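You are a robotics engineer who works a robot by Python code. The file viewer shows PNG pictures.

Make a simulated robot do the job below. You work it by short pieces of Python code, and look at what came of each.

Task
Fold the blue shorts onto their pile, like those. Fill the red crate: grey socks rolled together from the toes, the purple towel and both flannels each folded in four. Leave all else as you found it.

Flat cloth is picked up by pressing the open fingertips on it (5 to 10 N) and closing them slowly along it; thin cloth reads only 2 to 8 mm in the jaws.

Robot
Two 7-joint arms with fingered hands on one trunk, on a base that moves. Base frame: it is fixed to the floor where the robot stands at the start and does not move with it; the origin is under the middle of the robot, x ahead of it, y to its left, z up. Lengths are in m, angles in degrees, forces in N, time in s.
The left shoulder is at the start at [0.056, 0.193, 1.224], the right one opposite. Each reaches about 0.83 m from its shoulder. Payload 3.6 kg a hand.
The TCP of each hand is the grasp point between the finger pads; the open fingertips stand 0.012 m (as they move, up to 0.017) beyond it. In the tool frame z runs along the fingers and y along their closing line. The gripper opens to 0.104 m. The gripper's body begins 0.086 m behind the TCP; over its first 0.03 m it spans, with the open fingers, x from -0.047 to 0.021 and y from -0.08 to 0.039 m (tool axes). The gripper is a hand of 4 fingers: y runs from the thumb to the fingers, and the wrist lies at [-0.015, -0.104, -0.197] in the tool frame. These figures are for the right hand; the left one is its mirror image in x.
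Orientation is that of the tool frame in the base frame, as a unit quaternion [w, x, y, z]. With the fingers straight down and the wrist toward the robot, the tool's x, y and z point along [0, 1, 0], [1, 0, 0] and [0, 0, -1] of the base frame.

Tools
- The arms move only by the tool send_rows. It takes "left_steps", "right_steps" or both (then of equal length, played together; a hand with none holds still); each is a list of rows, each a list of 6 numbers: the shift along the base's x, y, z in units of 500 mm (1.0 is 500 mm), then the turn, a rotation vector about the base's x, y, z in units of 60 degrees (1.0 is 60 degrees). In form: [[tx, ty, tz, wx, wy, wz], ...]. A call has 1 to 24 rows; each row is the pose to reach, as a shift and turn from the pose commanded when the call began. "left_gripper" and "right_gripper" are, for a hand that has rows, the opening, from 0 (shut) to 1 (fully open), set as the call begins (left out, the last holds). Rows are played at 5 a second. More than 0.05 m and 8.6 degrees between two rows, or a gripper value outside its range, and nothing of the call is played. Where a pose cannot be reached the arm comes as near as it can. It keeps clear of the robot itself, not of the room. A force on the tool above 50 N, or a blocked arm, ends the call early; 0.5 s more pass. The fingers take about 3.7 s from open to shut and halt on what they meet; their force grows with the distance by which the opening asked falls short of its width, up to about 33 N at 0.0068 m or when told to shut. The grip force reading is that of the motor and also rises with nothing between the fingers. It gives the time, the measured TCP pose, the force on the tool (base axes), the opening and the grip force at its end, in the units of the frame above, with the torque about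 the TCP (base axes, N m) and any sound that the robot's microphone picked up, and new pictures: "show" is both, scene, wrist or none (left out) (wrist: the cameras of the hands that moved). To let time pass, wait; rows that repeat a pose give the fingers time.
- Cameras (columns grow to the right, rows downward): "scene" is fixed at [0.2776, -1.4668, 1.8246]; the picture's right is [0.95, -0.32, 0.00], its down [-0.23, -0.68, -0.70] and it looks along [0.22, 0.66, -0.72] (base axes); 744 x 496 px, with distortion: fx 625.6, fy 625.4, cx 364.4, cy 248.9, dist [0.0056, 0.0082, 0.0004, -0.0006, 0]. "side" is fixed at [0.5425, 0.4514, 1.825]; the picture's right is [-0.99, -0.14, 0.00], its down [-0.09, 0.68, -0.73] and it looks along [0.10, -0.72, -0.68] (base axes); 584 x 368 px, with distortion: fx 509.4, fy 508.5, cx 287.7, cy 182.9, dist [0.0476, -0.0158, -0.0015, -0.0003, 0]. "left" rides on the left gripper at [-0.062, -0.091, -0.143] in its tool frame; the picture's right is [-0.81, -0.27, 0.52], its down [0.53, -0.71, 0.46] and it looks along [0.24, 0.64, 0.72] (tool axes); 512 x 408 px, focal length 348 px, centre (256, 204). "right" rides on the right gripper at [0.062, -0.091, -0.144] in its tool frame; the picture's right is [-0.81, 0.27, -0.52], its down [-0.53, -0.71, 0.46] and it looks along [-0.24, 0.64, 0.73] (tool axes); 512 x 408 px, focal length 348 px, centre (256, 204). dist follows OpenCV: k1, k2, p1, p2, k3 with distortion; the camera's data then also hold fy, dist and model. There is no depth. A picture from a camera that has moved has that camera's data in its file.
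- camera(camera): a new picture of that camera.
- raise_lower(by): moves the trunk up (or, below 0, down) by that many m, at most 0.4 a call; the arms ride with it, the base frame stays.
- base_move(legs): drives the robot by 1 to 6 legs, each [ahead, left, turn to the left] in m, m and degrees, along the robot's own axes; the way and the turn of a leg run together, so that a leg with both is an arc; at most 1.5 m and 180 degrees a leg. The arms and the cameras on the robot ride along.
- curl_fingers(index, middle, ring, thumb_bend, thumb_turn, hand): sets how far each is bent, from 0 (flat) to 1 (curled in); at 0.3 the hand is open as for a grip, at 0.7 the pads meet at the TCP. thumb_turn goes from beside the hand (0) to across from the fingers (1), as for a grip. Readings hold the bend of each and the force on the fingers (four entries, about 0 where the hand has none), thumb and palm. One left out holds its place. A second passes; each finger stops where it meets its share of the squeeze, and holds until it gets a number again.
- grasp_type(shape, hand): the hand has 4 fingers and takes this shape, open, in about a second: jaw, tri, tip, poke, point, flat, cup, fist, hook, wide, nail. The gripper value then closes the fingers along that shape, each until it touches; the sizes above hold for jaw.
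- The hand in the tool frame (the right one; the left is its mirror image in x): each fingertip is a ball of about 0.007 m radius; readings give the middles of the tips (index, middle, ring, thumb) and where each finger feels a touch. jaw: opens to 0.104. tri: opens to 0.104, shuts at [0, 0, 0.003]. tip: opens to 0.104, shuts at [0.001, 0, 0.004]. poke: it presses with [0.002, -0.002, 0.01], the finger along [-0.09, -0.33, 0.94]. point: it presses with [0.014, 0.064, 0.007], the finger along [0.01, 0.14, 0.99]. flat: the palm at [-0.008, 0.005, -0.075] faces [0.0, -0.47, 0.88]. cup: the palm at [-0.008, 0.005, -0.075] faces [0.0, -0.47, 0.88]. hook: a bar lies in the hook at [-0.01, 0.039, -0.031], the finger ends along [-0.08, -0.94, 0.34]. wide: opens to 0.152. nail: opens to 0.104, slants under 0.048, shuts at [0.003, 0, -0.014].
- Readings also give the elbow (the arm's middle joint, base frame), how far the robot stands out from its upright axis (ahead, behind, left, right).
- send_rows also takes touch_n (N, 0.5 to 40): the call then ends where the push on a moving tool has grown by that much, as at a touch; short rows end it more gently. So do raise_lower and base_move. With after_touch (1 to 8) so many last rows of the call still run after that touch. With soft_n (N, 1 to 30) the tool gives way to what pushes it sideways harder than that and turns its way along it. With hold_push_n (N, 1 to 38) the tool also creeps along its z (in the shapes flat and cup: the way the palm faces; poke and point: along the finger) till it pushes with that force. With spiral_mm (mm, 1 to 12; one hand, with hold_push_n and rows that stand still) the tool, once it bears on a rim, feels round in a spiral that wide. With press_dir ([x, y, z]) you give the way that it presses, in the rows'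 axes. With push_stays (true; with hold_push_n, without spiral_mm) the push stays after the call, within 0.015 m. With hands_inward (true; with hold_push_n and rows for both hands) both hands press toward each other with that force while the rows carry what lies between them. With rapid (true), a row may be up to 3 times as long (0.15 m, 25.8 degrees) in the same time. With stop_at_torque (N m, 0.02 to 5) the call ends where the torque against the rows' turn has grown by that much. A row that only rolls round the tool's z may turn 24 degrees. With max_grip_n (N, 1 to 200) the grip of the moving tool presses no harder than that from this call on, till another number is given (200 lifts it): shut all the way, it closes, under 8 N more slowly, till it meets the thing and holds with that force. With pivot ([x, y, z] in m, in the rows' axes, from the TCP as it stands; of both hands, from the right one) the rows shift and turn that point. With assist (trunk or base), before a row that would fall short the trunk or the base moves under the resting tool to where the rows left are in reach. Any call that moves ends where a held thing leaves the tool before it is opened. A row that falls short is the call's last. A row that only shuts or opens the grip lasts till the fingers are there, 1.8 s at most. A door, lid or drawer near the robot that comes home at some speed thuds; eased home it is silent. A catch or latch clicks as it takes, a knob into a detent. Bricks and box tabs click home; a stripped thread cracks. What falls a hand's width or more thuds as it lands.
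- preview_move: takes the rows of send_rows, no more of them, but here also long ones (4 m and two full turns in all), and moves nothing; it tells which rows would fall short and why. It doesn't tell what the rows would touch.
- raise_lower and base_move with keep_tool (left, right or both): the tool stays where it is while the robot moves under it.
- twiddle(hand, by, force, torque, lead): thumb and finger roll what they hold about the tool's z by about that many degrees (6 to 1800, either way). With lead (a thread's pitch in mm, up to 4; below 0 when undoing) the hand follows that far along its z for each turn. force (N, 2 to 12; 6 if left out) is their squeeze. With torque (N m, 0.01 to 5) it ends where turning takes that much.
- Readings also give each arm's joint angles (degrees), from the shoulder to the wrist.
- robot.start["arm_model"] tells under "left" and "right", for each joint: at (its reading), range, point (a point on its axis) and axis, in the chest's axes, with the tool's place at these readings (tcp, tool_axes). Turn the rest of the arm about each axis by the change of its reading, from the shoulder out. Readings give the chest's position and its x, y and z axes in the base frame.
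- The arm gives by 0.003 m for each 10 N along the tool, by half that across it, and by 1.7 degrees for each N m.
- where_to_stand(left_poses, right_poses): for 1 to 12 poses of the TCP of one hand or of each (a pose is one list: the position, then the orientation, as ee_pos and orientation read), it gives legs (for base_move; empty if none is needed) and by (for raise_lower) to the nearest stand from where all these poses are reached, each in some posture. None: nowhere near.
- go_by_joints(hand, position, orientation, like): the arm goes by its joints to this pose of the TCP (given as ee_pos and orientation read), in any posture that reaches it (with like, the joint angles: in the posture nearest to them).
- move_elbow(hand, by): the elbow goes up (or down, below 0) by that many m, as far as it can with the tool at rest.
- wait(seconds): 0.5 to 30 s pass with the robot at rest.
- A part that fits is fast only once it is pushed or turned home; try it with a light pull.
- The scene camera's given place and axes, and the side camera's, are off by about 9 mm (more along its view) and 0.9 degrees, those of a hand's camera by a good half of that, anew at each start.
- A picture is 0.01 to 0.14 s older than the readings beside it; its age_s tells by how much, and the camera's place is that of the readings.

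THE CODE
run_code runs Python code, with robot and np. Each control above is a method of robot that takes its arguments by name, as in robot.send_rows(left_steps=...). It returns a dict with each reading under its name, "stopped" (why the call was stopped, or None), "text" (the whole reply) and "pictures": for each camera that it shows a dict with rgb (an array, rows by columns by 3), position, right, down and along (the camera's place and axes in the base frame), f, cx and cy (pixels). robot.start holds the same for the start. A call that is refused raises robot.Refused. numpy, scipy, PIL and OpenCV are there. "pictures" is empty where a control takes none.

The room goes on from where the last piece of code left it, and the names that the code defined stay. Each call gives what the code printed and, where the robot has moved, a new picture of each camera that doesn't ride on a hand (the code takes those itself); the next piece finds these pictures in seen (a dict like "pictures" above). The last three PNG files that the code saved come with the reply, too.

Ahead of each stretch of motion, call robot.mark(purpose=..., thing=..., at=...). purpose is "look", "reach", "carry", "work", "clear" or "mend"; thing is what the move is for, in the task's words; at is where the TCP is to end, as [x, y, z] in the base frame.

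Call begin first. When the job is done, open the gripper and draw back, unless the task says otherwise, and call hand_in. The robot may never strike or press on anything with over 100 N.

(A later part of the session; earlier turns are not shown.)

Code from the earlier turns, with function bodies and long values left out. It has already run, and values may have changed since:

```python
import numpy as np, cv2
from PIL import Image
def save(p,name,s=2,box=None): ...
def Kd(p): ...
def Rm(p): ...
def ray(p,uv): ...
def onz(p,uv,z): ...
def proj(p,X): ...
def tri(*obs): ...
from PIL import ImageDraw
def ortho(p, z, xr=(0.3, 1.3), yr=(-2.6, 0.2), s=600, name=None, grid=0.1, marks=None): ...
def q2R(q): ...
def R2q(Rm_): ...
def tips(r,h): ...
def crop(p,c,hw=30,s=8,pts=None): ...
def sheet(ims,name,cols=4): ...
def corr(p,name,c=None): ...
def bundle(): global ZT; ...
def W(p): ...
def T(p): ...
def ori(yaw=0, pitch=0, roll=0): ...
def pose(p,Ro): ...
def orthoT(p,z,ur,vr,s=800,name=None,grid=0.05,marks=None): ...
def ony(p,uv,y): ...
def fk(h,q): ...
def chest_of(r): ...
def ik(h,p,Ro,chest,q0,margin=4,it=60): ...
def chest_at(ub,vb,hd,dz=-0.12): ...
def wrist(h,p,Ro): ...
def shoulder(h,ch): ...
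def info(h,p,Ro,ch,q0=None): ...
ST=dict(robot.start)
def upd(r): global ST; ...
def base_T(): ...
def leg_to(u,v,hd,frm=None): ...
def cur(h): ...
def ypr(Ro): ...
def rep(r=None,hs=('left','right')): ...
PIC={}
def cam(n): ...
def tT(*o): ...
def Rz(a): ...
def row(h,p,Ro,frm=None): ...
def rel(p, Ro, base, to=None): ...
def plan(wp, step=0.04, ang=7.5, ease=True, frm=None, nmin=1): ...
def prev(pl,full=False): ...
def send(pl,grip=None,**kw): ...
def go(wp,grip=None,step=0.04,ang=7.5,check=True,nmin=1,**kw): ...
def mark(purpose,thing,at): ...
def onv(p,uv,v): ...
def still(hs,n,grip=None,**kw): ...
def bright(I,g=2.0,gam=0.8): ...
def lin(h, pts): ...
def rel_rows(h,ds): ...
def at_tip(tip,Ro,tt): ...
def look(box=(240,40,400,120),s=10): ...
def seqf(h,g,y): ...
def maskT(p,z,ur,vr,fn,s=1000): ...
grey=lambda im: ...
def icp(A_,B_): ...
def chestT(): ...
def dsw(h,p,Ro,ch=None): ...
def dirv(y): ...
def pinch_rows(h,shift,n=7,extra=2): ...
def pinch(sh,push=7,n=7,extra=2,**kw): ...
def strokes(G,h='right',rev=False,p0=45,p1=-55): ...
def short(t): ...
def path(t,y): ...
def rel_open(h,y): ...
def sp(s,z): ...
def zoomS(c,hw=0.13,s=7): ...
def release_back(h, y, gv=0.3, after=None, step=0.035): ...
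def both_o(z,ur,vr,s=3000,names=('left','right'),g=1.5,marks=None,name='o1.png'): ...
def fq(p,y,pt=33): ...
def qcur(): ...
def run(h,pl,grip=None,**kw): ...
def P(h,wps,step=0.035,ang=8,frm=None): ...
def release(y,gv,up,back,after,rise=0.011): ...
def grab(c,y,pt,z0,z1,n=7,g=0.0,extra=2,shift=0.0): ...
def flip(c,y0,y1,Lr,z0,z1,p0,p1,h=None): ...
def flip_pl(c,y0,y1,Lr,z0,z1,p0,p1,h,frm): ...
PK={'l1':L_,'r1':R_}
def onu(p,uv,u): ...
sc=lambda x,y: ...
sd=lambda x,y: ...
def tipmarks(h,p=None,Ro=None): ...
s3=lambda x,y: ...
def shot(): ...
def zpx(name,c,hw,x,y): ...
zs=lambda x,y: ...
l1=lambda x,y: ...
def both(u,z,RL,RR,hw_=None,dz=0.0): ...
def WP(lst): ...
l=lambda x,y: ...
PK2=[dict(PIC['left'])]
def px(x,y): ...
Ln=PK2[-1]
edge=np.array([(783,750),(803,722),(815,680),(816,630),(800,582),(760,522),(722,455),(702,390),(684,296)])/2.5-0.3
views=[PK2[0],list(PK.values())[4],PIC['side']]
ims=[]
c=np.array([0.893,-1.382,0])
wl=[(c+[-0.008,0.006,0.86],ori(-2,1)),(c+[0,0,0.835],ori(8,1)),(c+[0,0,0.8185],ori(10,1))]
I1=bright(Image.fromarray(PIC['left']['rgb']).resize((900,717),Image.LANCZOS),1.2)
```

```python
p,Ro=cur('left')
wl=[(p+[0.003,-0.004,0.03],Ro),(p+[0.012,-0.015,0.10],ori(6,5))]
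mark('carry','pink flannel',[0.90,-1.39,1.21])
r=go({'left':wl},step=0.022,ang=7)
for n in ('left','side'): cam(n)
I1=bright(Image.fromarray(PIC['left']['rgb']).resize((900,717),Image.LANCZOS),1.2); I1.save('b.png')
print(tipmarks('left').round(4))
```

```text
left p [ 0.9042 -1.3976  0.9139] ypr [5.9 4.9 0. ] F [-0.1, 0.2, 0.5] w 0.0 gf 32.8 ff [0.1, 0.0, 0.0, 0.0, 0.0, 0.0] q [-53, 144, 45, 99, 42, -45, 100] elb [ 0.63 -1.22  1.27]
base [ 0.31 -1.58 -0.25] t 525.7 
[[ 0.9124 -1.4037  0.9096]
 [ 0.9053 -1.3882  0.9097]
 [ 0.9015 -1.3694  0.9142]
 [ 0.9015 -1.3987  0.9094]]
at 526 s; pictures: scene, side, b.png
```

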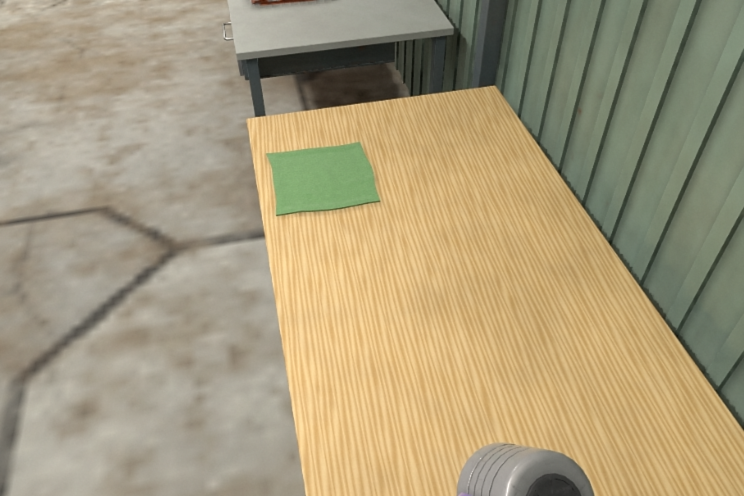

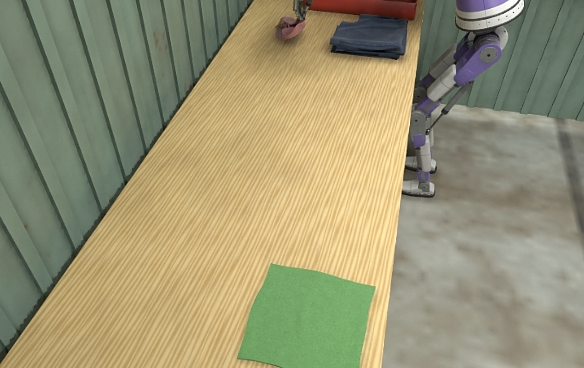

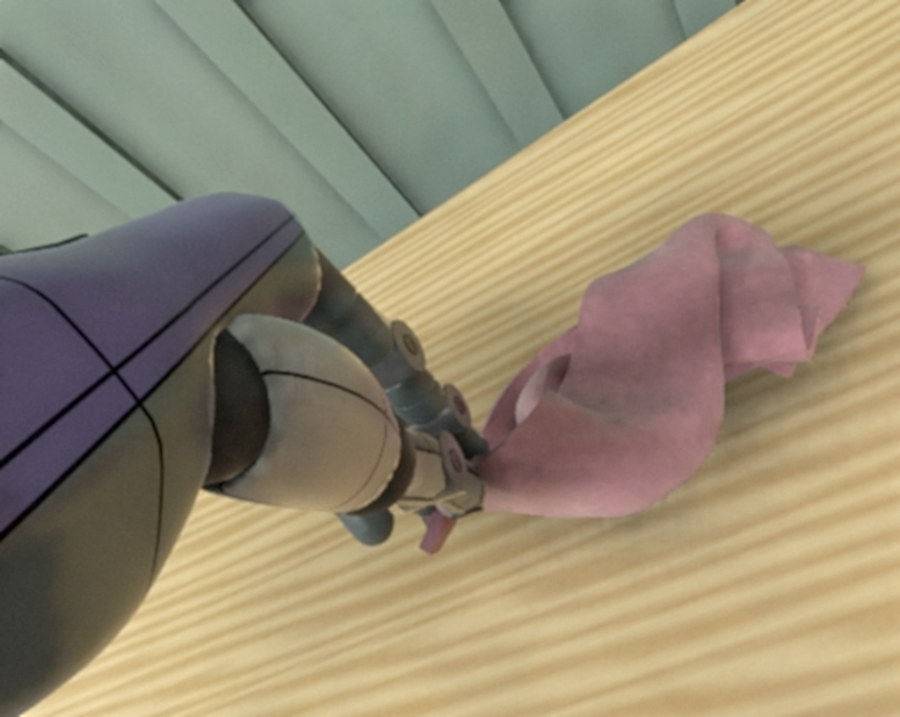

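```python
wl=[(np.array([0.925,-1.42,1.02]),ori(2,10)),(np.array([0.925,-1.43,1.12]),ori(-2,15)),(np.array([0.90,-1.44,1.20]),ori(-5,18))]
print(prev(plan({'left':wl},0.03,7),True))
r=go({'left':wl},step=0.03,ang=7)
for n in ('left','side','right'): cam(n)
sheet([bright(Image.fromarray(PIC[n]['rgb']).resize((900,717),Image.LANCZOS),1.3) for n in ('left','right')],'b.png',2)
assert 'every' or True
print([k for k in ST if 'grip' in k])
```

```text
every row is in reach
left p [ 0.9005 -1.4392  1.2005] ypr [-4.8 18.   0.1] F [-0.2, 0.7, -0.2] w 0.0 gf 33.1 ff [0.0, 0.0, 0.0, 0.0, 0.0, 0.1] q [-25, 136, 60, 108, 67, -54, 71] elb [ 0.56 -1.19  1.38]
base [ 0.31 -1.58 -0.25] t 528.5 
['left_grip_width', 'left_gripper_force', 'right_grip_width', 'right_gripper_force']
at 529 s; pictures: scene, side, b.png
```

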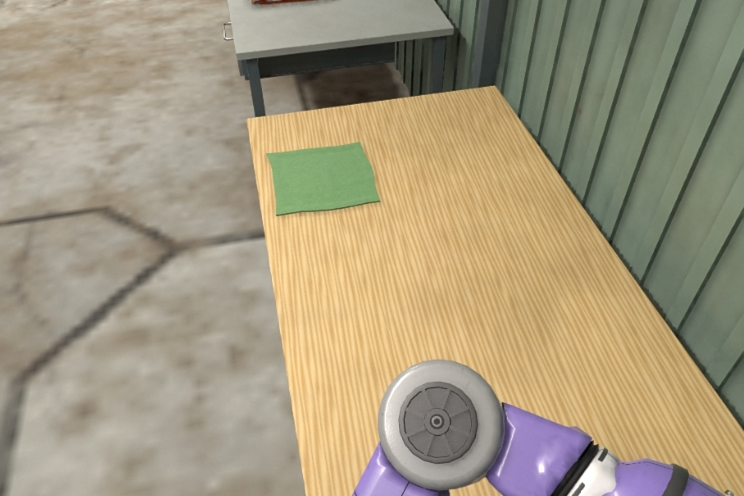

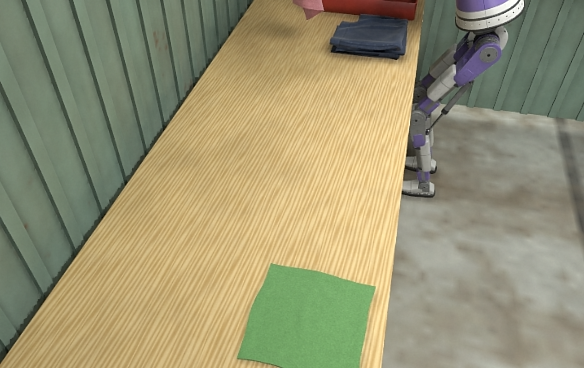

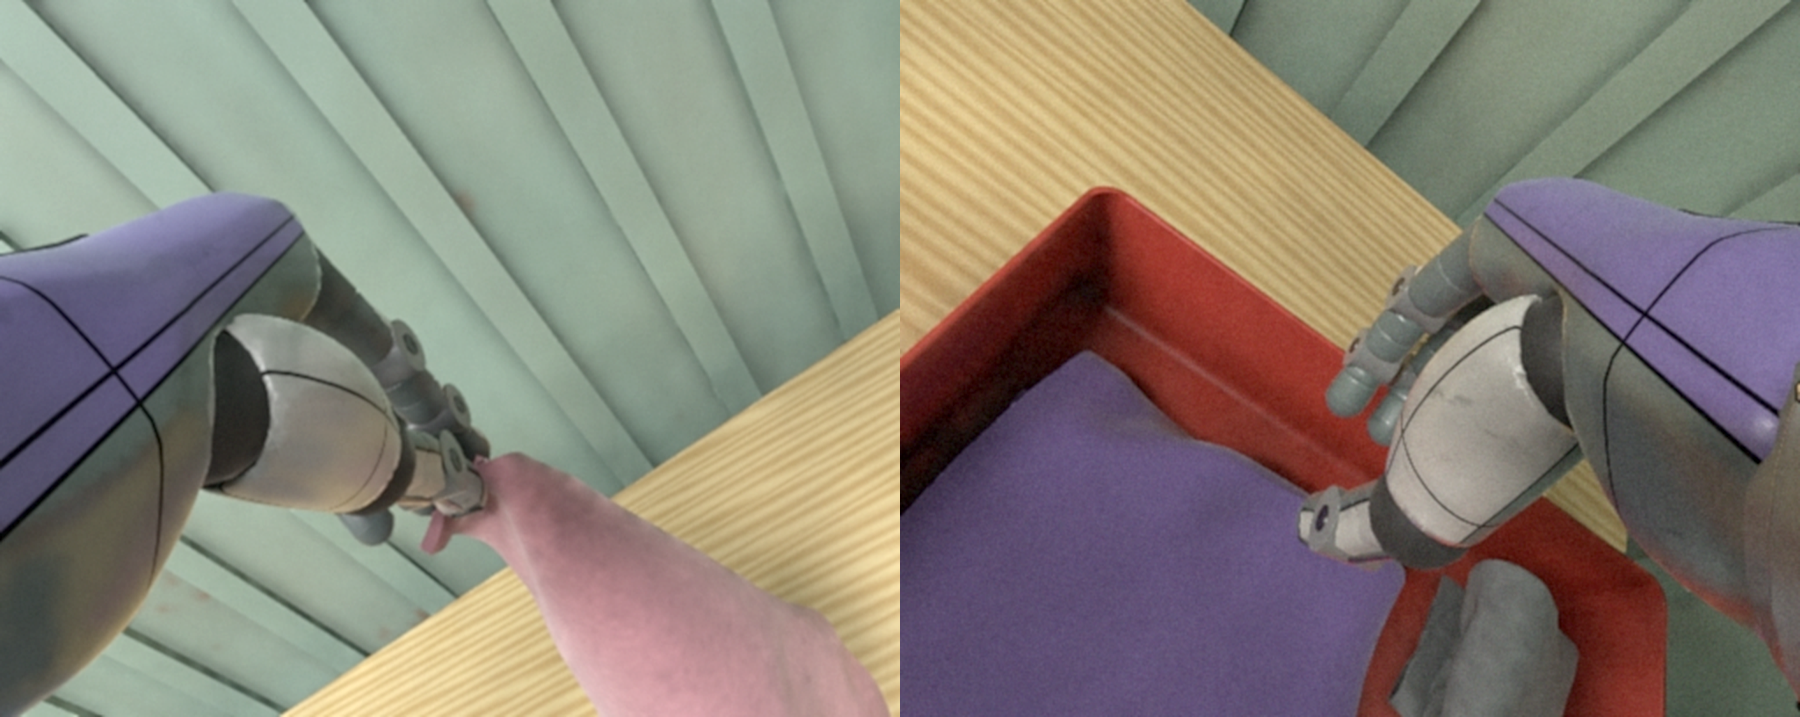

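```python
mark('carry','pink flannel',[0.87,-0.76,1.2])
r=upd(robot.base_move(legs=[leg_to(0.28,-0.90,0)])); rep(r,['left','right']); print(r.get('stopped'))
for n in ('scene','left','side','right'): cam(n)
sheet([bright(Image.fromarray(PIC[n]['rgb']).resize((900,717),Image.LANCZOS),1.3) for n in ('left','right')],'b.png',2)
zoomS(cur('left')[0]-[0,0,0.18],hw=0.22)
```

```text
left p [ 0.8762 -0.7655  1.2   ] ypr [-5.2 17.8  0.1] F [-0.3, 0.2, -0.1] w 0.0 gf 33.3 ff [0.1, 0.0, 0.0, 0.0, 0.1, 0.0] q [-25, 136, 60, 108, 67, -54, 71] elb [ 0.53 -0.51  1.38]
right p [ 0.867  -1.1441  0.9331] ypr [ 1.9 -3.4 -0.5] F [-0.5, 0.1, -0.1] w 0.0289 gf 0.0 ff [0.1, 0.1, 0.0, 0.0, 0.0, 0.0] q [78, 48, -57, 94, 48, -70, 38] elb [ 0.53 -1.31  1.11]
base [ 0.289 -0.902 -0.85 ] t 535.3 
None
at 537 s; pictures: scene, side, b.png, zoom.png
```

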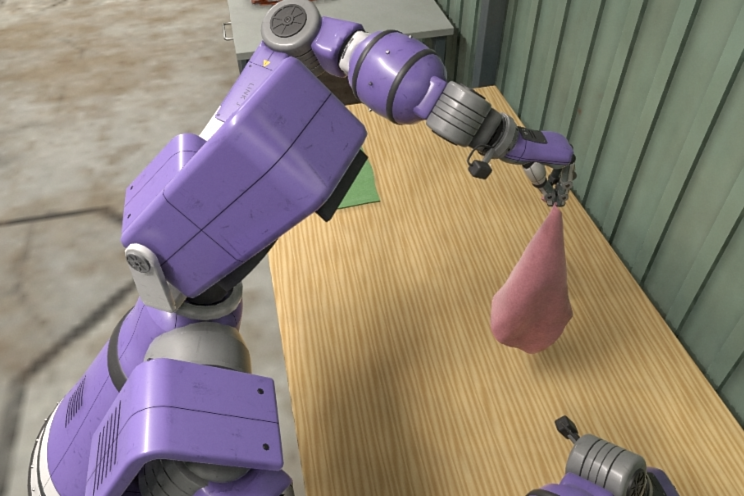

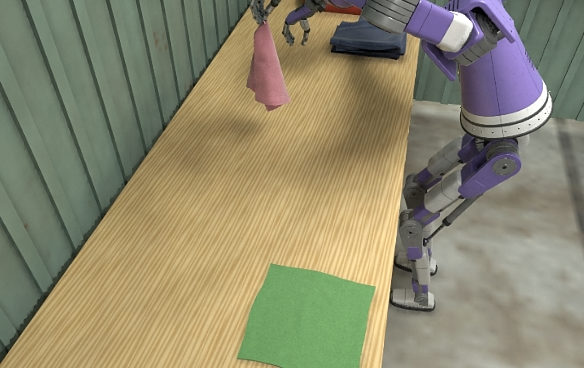

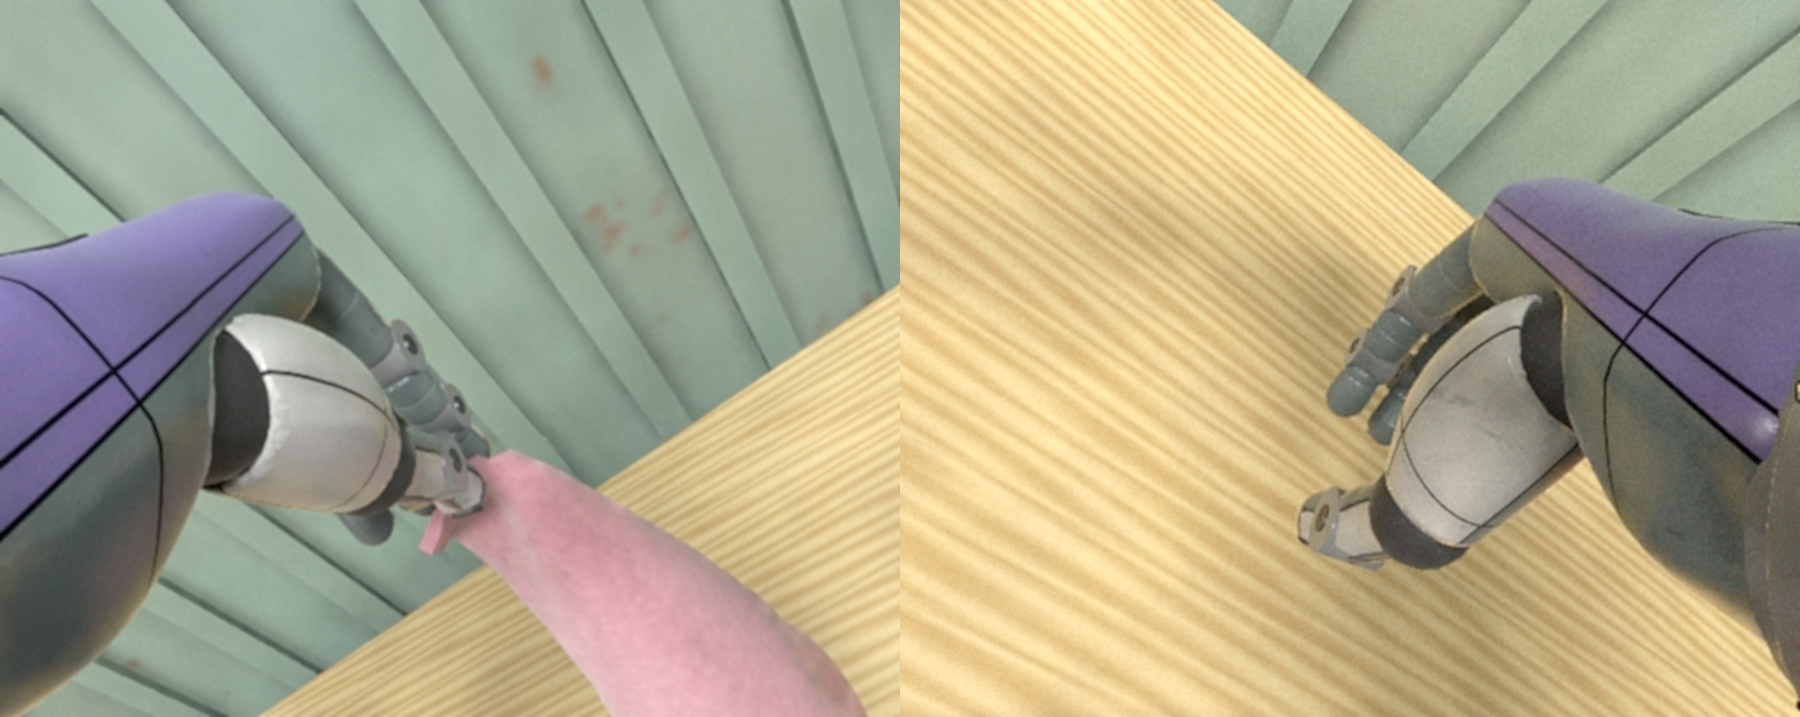

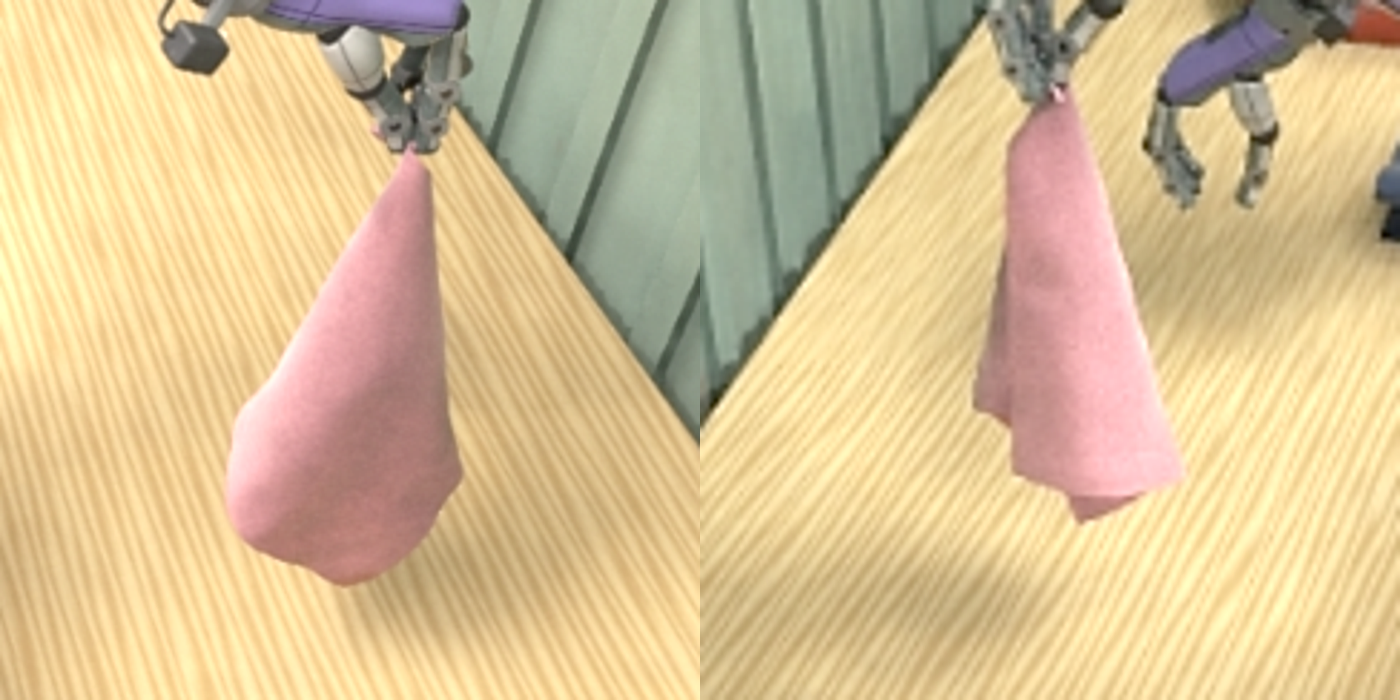

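```python
cz=cur('left')[0]-[0,0,0.18]
S=lambda x,y: zpx('scene',cz,0.22,x,y); Dd=lambda x,y: zpx('side',cz,0.22,x-700,y)
for nm,a,b in [('D',(461,480),(975,405)),('C',(345,585),(1080,520)),('nearbulge',(232,440),(1185,478)),('x',(430,172),(1010,145))]:
    print(nm,tT(S(*a),Dd(*b)))
pL=cur('left')[0]
def onsphere(o,c,R):
    p,uv=o; v=T(ray(p,uv)[0]); o0=T(np.array(p['position'])); b=v@(o0-c); q=b*b-(o0-c)@(o0-c)+R*R
    return [(o0+v*(-b+s*np.sqrt(max(q,0)))).round(3).tolist() for s in (-1,1)]
for nm,b,R in [('B',(1015,470),0.245),('D',(975,405),0.235),('C',(1080,520),0.335)]: print(nm,onsphere(Dd(*b),pL,R))
print(onsphere(S(461,480),pL,0.235))
A=bright(Image.fromarray(PIC['scene']['rgb']).crop((470,190,600,370)).resize((780,1080),Image.BICUBIC),1.2)
B=bright(Image.fromarray(PIC['side']['rgb']).crop((225,5,310,123)).resize((778,1080),Image.BICUBIC),1.1)
sheet([A,B],'z.png',2)
```

```text
D (array([ 0.9435, -0.8154,  0.9436]), [[1.9, -0.9], [1.0, 0.6]])
C (array([ 0.8784, -0.8217,  0.8613]), [[1.2, -0.5], [0.7, 0.4]])
nearbulge (array([ 0.8013, -0.762 ,  0.9512]), [[-4.2, 1.7], [-2.4, -1.2]])
x (array([ 0.8963, -0.7606,  1.1577]), [[-0.3, 0.2], [-0.1, -0.1]])
B [[0.836, -0.555, 1.081], [0.894, -0.731, 0.958]]
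D [[0.852, -0.544, 1.125], [0.933, -0.775, 0.972]]
C [[0.772, -0.455, 1.127], [0.878, -0.813, 0.868]]
[[0.798, -0.987, 1.189], [0.917, -0.843, 0.982]]
at 537 s; pictures: z.png
```

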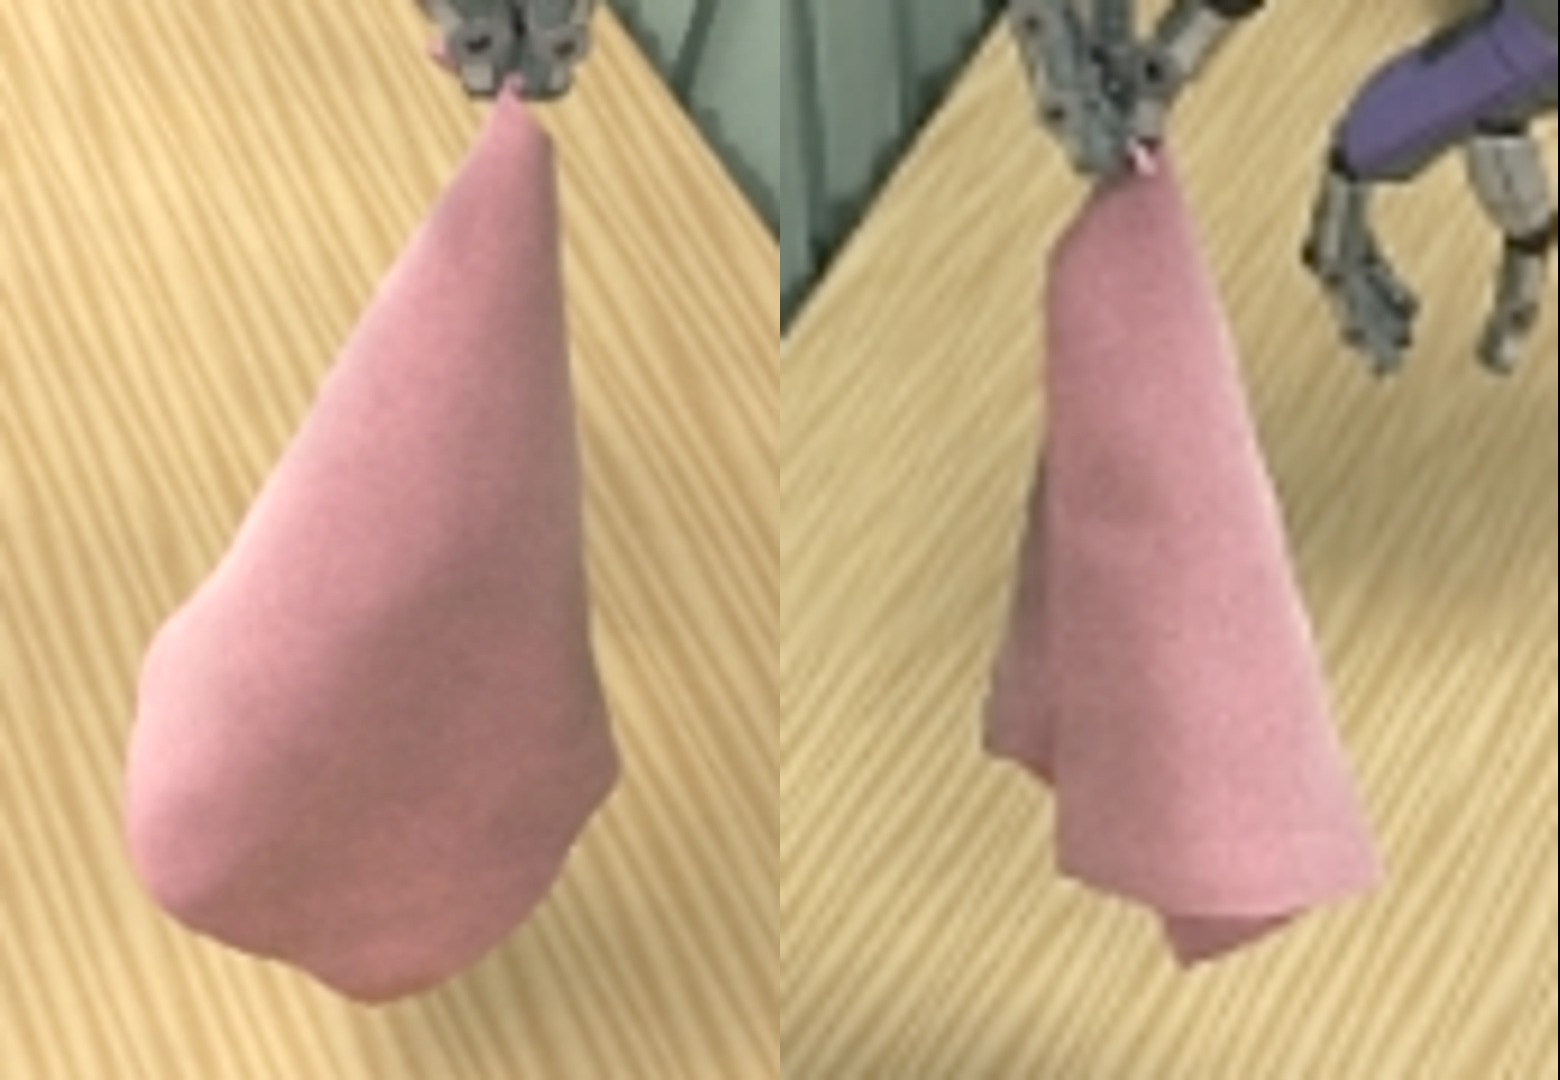

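```python
wl=[(np.array([0.855,-0.775,1.20]),ori(-42,16)),(np.array([0.83,-0.78,1.20]),ori(-78,14))]
wr=[(np.array([0.84,-1.08,0.945]),ori(1,0,28)),(np.array([0.81,-0.99,0.965]),ori(0,0,58))]
pl=plan({'left':wl,'right':wr},0.03,6); print(len(pl['left']),prev(pl,True))
mark('reach','pink flannel',[0.81,-0.85,0.965])
r=go({'left':wl,'right':wr},grip={'right':0.42},step=0.03,ang=6)
for n in ('scene','left','side','right'): cam(n)
sheet([bright(Image.fromarray(PIC[n]['rgb']).resize((900,717),Image.LANCZOS),1.3) for n in ('left','right')],'b.png',2)
cz=cur('left')[0]-[0,0.03,0.2]
zoomS(cz,hw=0.2)
```

```text
14 every row is in reach
left p [ 0.8304 -0.7803  1.2001] ypr [-78.   14.3  -0. ] F [0.0, -0.1, 0.0] w 0.0 gf 32.9 ff [0.0, 0.0, 0.0, 0.0, 0.0, 0.0] q [-47, 132, 84, 80, 139, -66, -50] elb [ 0.56 -0.5   1.3 ]
right p [ 0.8098 -0.9908  0.965 ] ypr [ 0.5  0.3 58. ] F [-0.6, 0.0, 0.5] w 0.0435 gf 0.0 ff [0.0, 0.0, 0.0, 0.0, 0.1, 0.0] q [53, 50, -43, 105, 76, -31, 48] elb [ 0.46 -1.32  1.05]
base [ 0.289 -0.902 -0.75 ] t 543.0
at 545 s; pictures: scene, side, b.png, zoom.png
```

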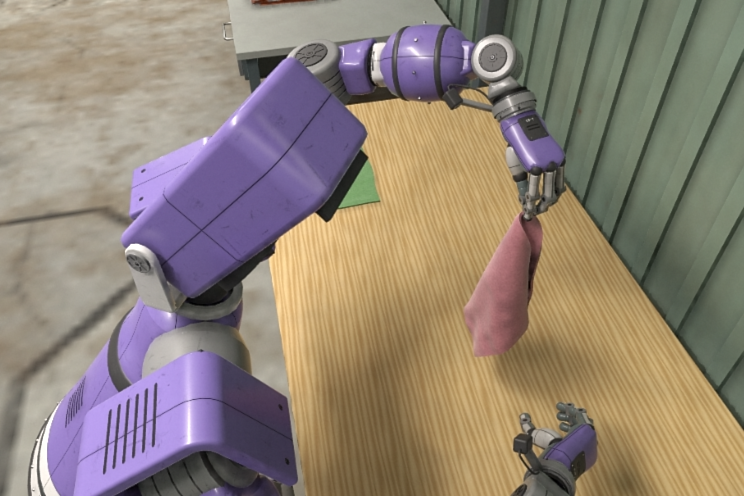

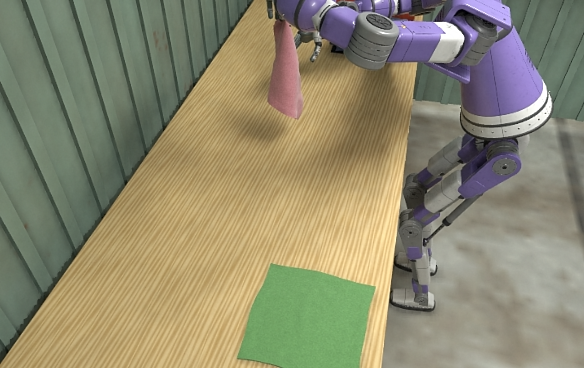

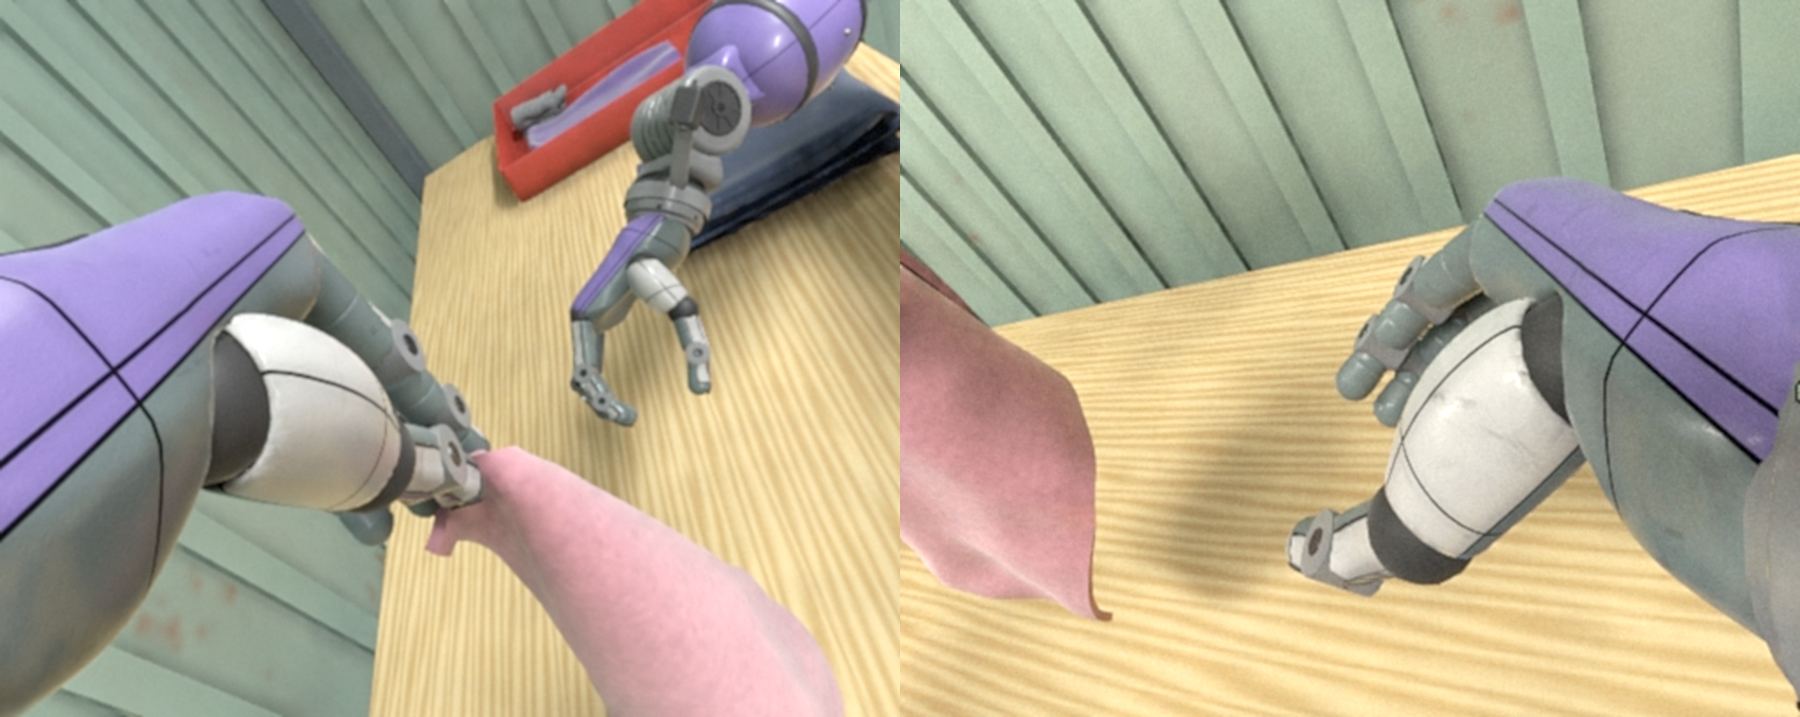

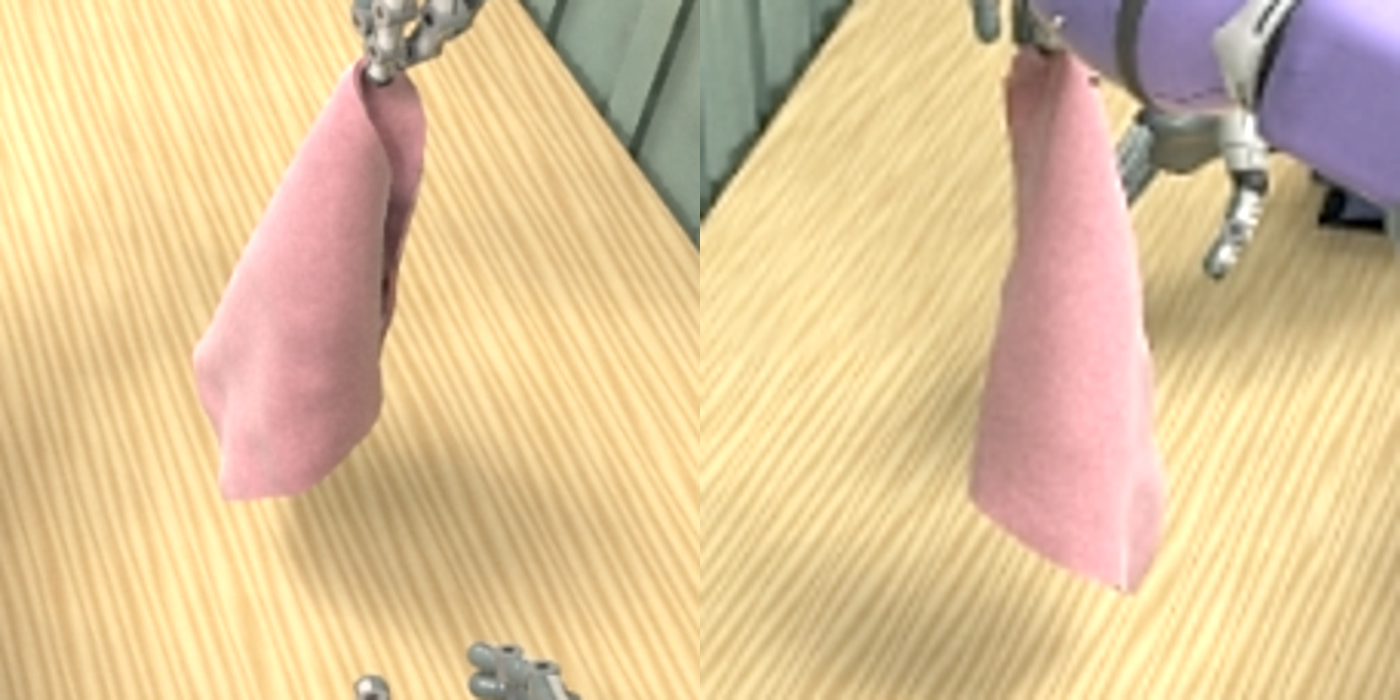

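```python
S=lambda x,y: zpx('scene',cz,0.2,x,y); Dd=lambda x,y: zpx('side',cz,0.2,x-700,y); Rr=lambda x,y:(PIC['right'],px(x-900,y))
for nm,a,b in [('D',(380,410),(1070,380)),('D2',(380,385),(1066,376)),('C',(225,497),(1100,619)),('mid',(300,492),(1094,470)),('bulge',(195,358),(950,588))]:
    print(nm,tT(S(*a),Rr(*b)))
pL=cur('left')[0]
print(onsphere(Rr(1068,378),pL,0.24), onsphere(Rr(1068,378),pL,0.25))
A=bright(Image.fromarray(PIC['scene']['rgb']).crop((450,200,570,370)).resize((720,1020),Image.BICUBIC),1.2)
B=bright(Image.fromarray(PIC['right']['rgb']).crop((0,120,180,375)).resize((720,1020),Image.BICUBIC),1.5)
sheet([A,B],'z.png',2)
```

```text
D (array([ 0.8455, -0.8358,  0.9755]), [[2.9, 0.3], [-4.4, 4.6]])
D2 (array([ 0.8568, -0.8143,  0.9682]), [[3.3, 0.4], [-4.7, 4.9]])
C (array([ 0.7872, -0.7871,  0.8508]), [[2.2, -1.0], [-1.2, 5.2]])
mid (array([ 0.797 , -0.8695,  0.9605]), [[8.2, 0.1], [-12.6, 17.0]])
bulge (array([ 0.7819, -0.7161,  0.8977]), [[-0.6, 0.3], [0.5, -1.4]])
[[0.791, -0.941, 1.026], [0.865, -0.811, 0.965]] [[0.779, -0.962, 1.036], [0.877, -0.79, 0.955]]
at 545 s; pictures: z.png
```

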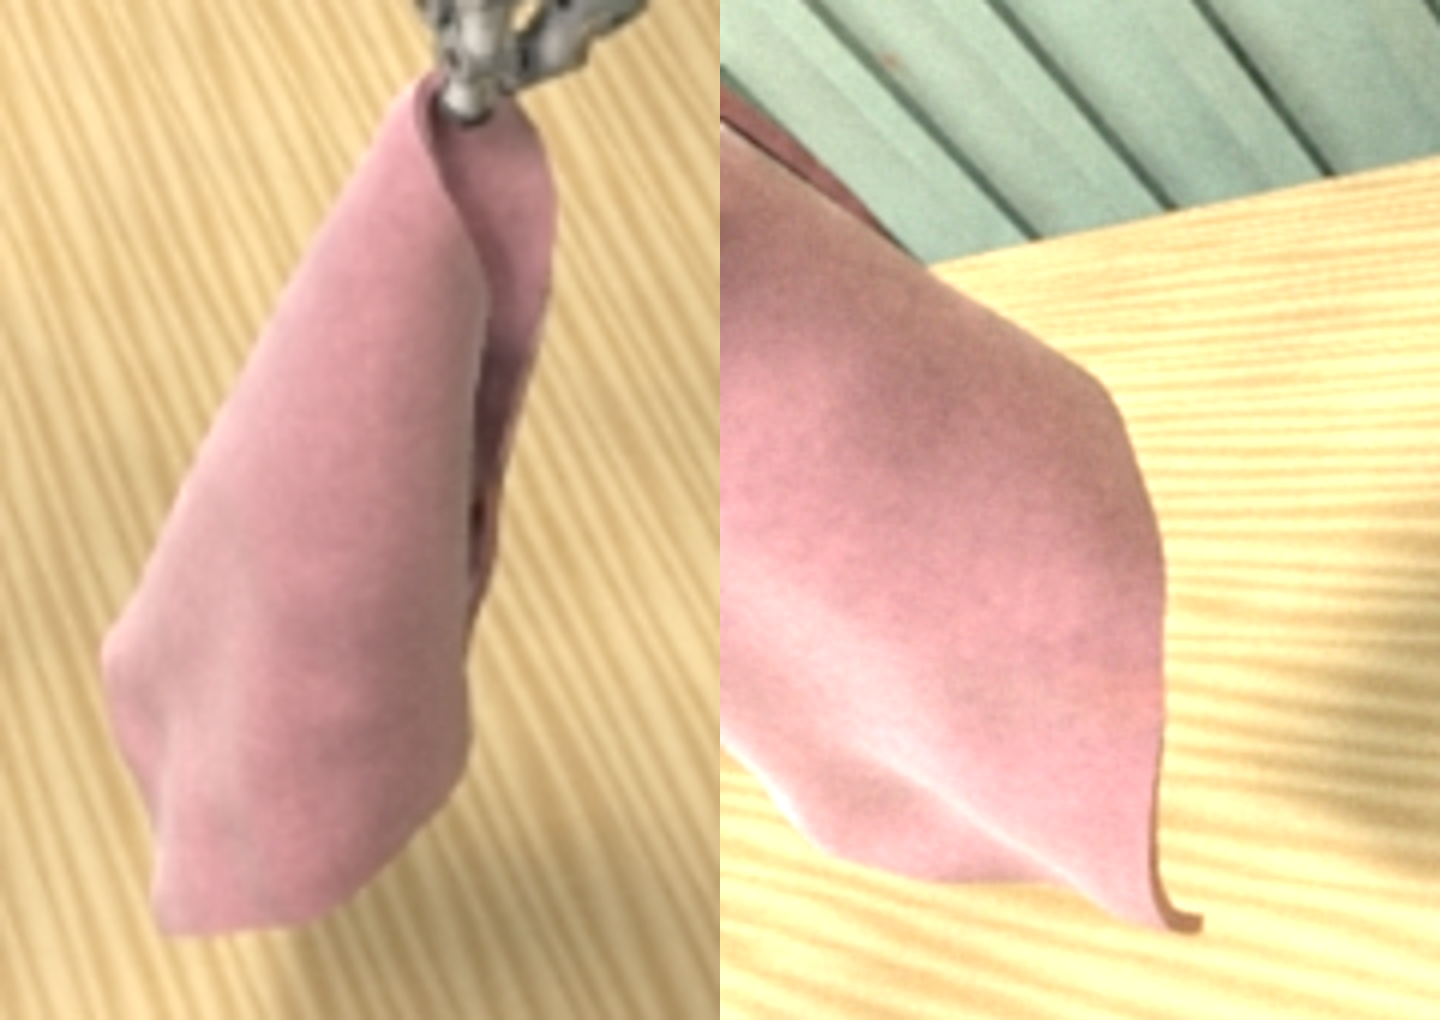

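```python
for h in ('left',):
    print([(j['range']) for j in robot.start['arm_model'][h]['joints']] if 'joints' in robot.start['arm_model'][h] else robot.start['arm_model'][h])
for yl,pt,uu in ((-118,12,0.76),(-125,10,0.74),(-135,5,0.72)):
    wl=[(np.array([uu,-0.78,1.20]),ori(yl,pt))]
    wr=[(np.array([uu+0.04,-0.94,0.98]),ori(32,0,58))]
    pl=plan({'left':wl,'right':wr},0.03,6); print(yl,dsw('left',*wl[0]),dsw('right',*wr[0]),len(pl['left']),prev(pl,True)[:300])
```

```text
{'at': [98.81, 15.46, -73.82, 87.44, 41.57, -86.67, 66.17], 'range': [[-66.0, 170.0], [-23.0, 147.0], [-147.0, 147.0], [2.0, 144.0], [-164.0, 164.0], [-115.0, 115.0], [-172.0, 172.0]], 'point': [[0.02, 0.1246, 0.0], [0.02, 0.1926, 0.0], [0.1091, 0.2176, 0.0138], [0.3233, 0.2488, 0.0552], [0.374, 0.1736, 0.0887], [0.4235, -0.0051, 0.1515], [0.4711, -0.0052, 0.1239]], 'axis': [[0.0, -1.0, 0.0], [-0.1532, 0.0, 0.9882], [-0.9524, -0.2666, -0.1477], [0.2205, -0.2685, -0.9377], [-0.2526, 0.9128, -0.3208], [-0.4601, -0.405, -0.7901], [-0.8644, 0.0011, 0.5028]], 'slides': [False, False, False, False, False, False, False], 'tcp': [0.5963, -0.0204, 0.0102], 'tool_axes': [[0.0004, 1.0, -0.0015], [0.9218, 0.0003, 0.3878], [0.3878, -0.0015, -0.9218]]}
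-118 0.5213087662649702 0.4945965835813931 8 every row is in reach
-125 0.5122650506598428 0.4757425286030035 9 every row is in reach
-135 0.5006327762607599 0.45698591504856384 11 every row is in reach
at 545 s; pictures: scene, side
```

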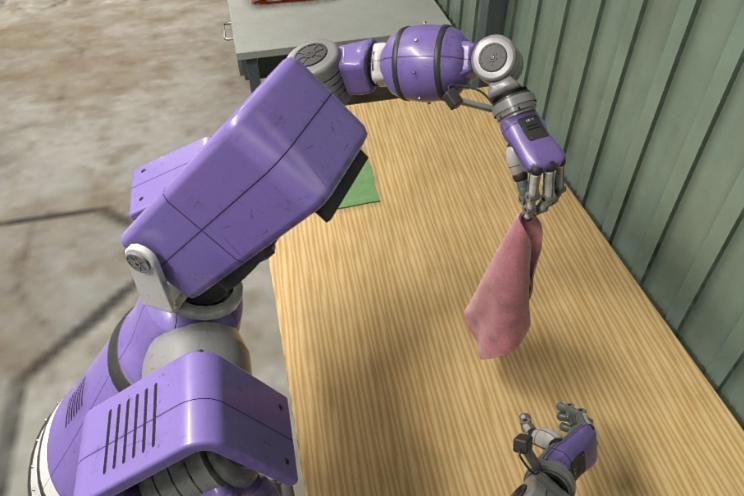

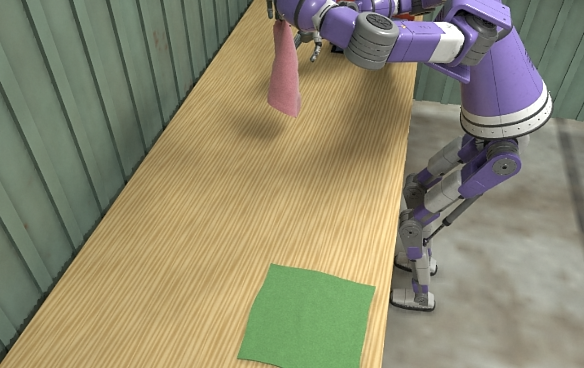

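```python
wl=[(np.array([0.76,-0.78,1.20]),ori(-130,8))]
wr=[(np.array([0.775,-0.945,0.975]),ori(20,0,58))]
r=go({'left':wl,'right':wr},step=0.02,ang=5)
import time; time.sleep(2.0)
for n in ('scene','right','side','left'): cam(n)
A=bright(Image.fromarray(PIC['scene']['rgb']).crop((390,200,570,440)).resize((765,1020),Image.BICUBIC),1.2)
B=bright(Image.fromarray(PIC['right']['rgb']).crop((0,70,300,408)).resize((905,1020),Image.BICUBIC),1.5)
sheet([A,B],'z.png',2)
```

```text
left p [ 0.7595 -0.7798  1.1996] ypr [-130.     7.7   -0.3] F [-0.3, 0.8, 0.0] w 0.0 gf 33.3 ff [0.1, 0.0, 0.0, 0.2, 0.0, 0.0] q [-50, 146, 88, 65, 146, -105, -85] elb [ 0.61 -0.56  1.31]
right p [ 0.7758 -0.9448  0.9749] ypr [19.8  0.  57.8] F [-0.2, 0.1, 0.8] w 0.0435 gf 0.0 ff [0.0, 0.1, 0.1, 0.0, 0.1, 0.1] q [59, 44, -44, 100, 96, -44, 23] elb [ 0.49 -1.3   1.05]
base [ 0.289 -0.902 -0.75 ] t 548.5
at 550 s; pictures: scene, side, z.png
```

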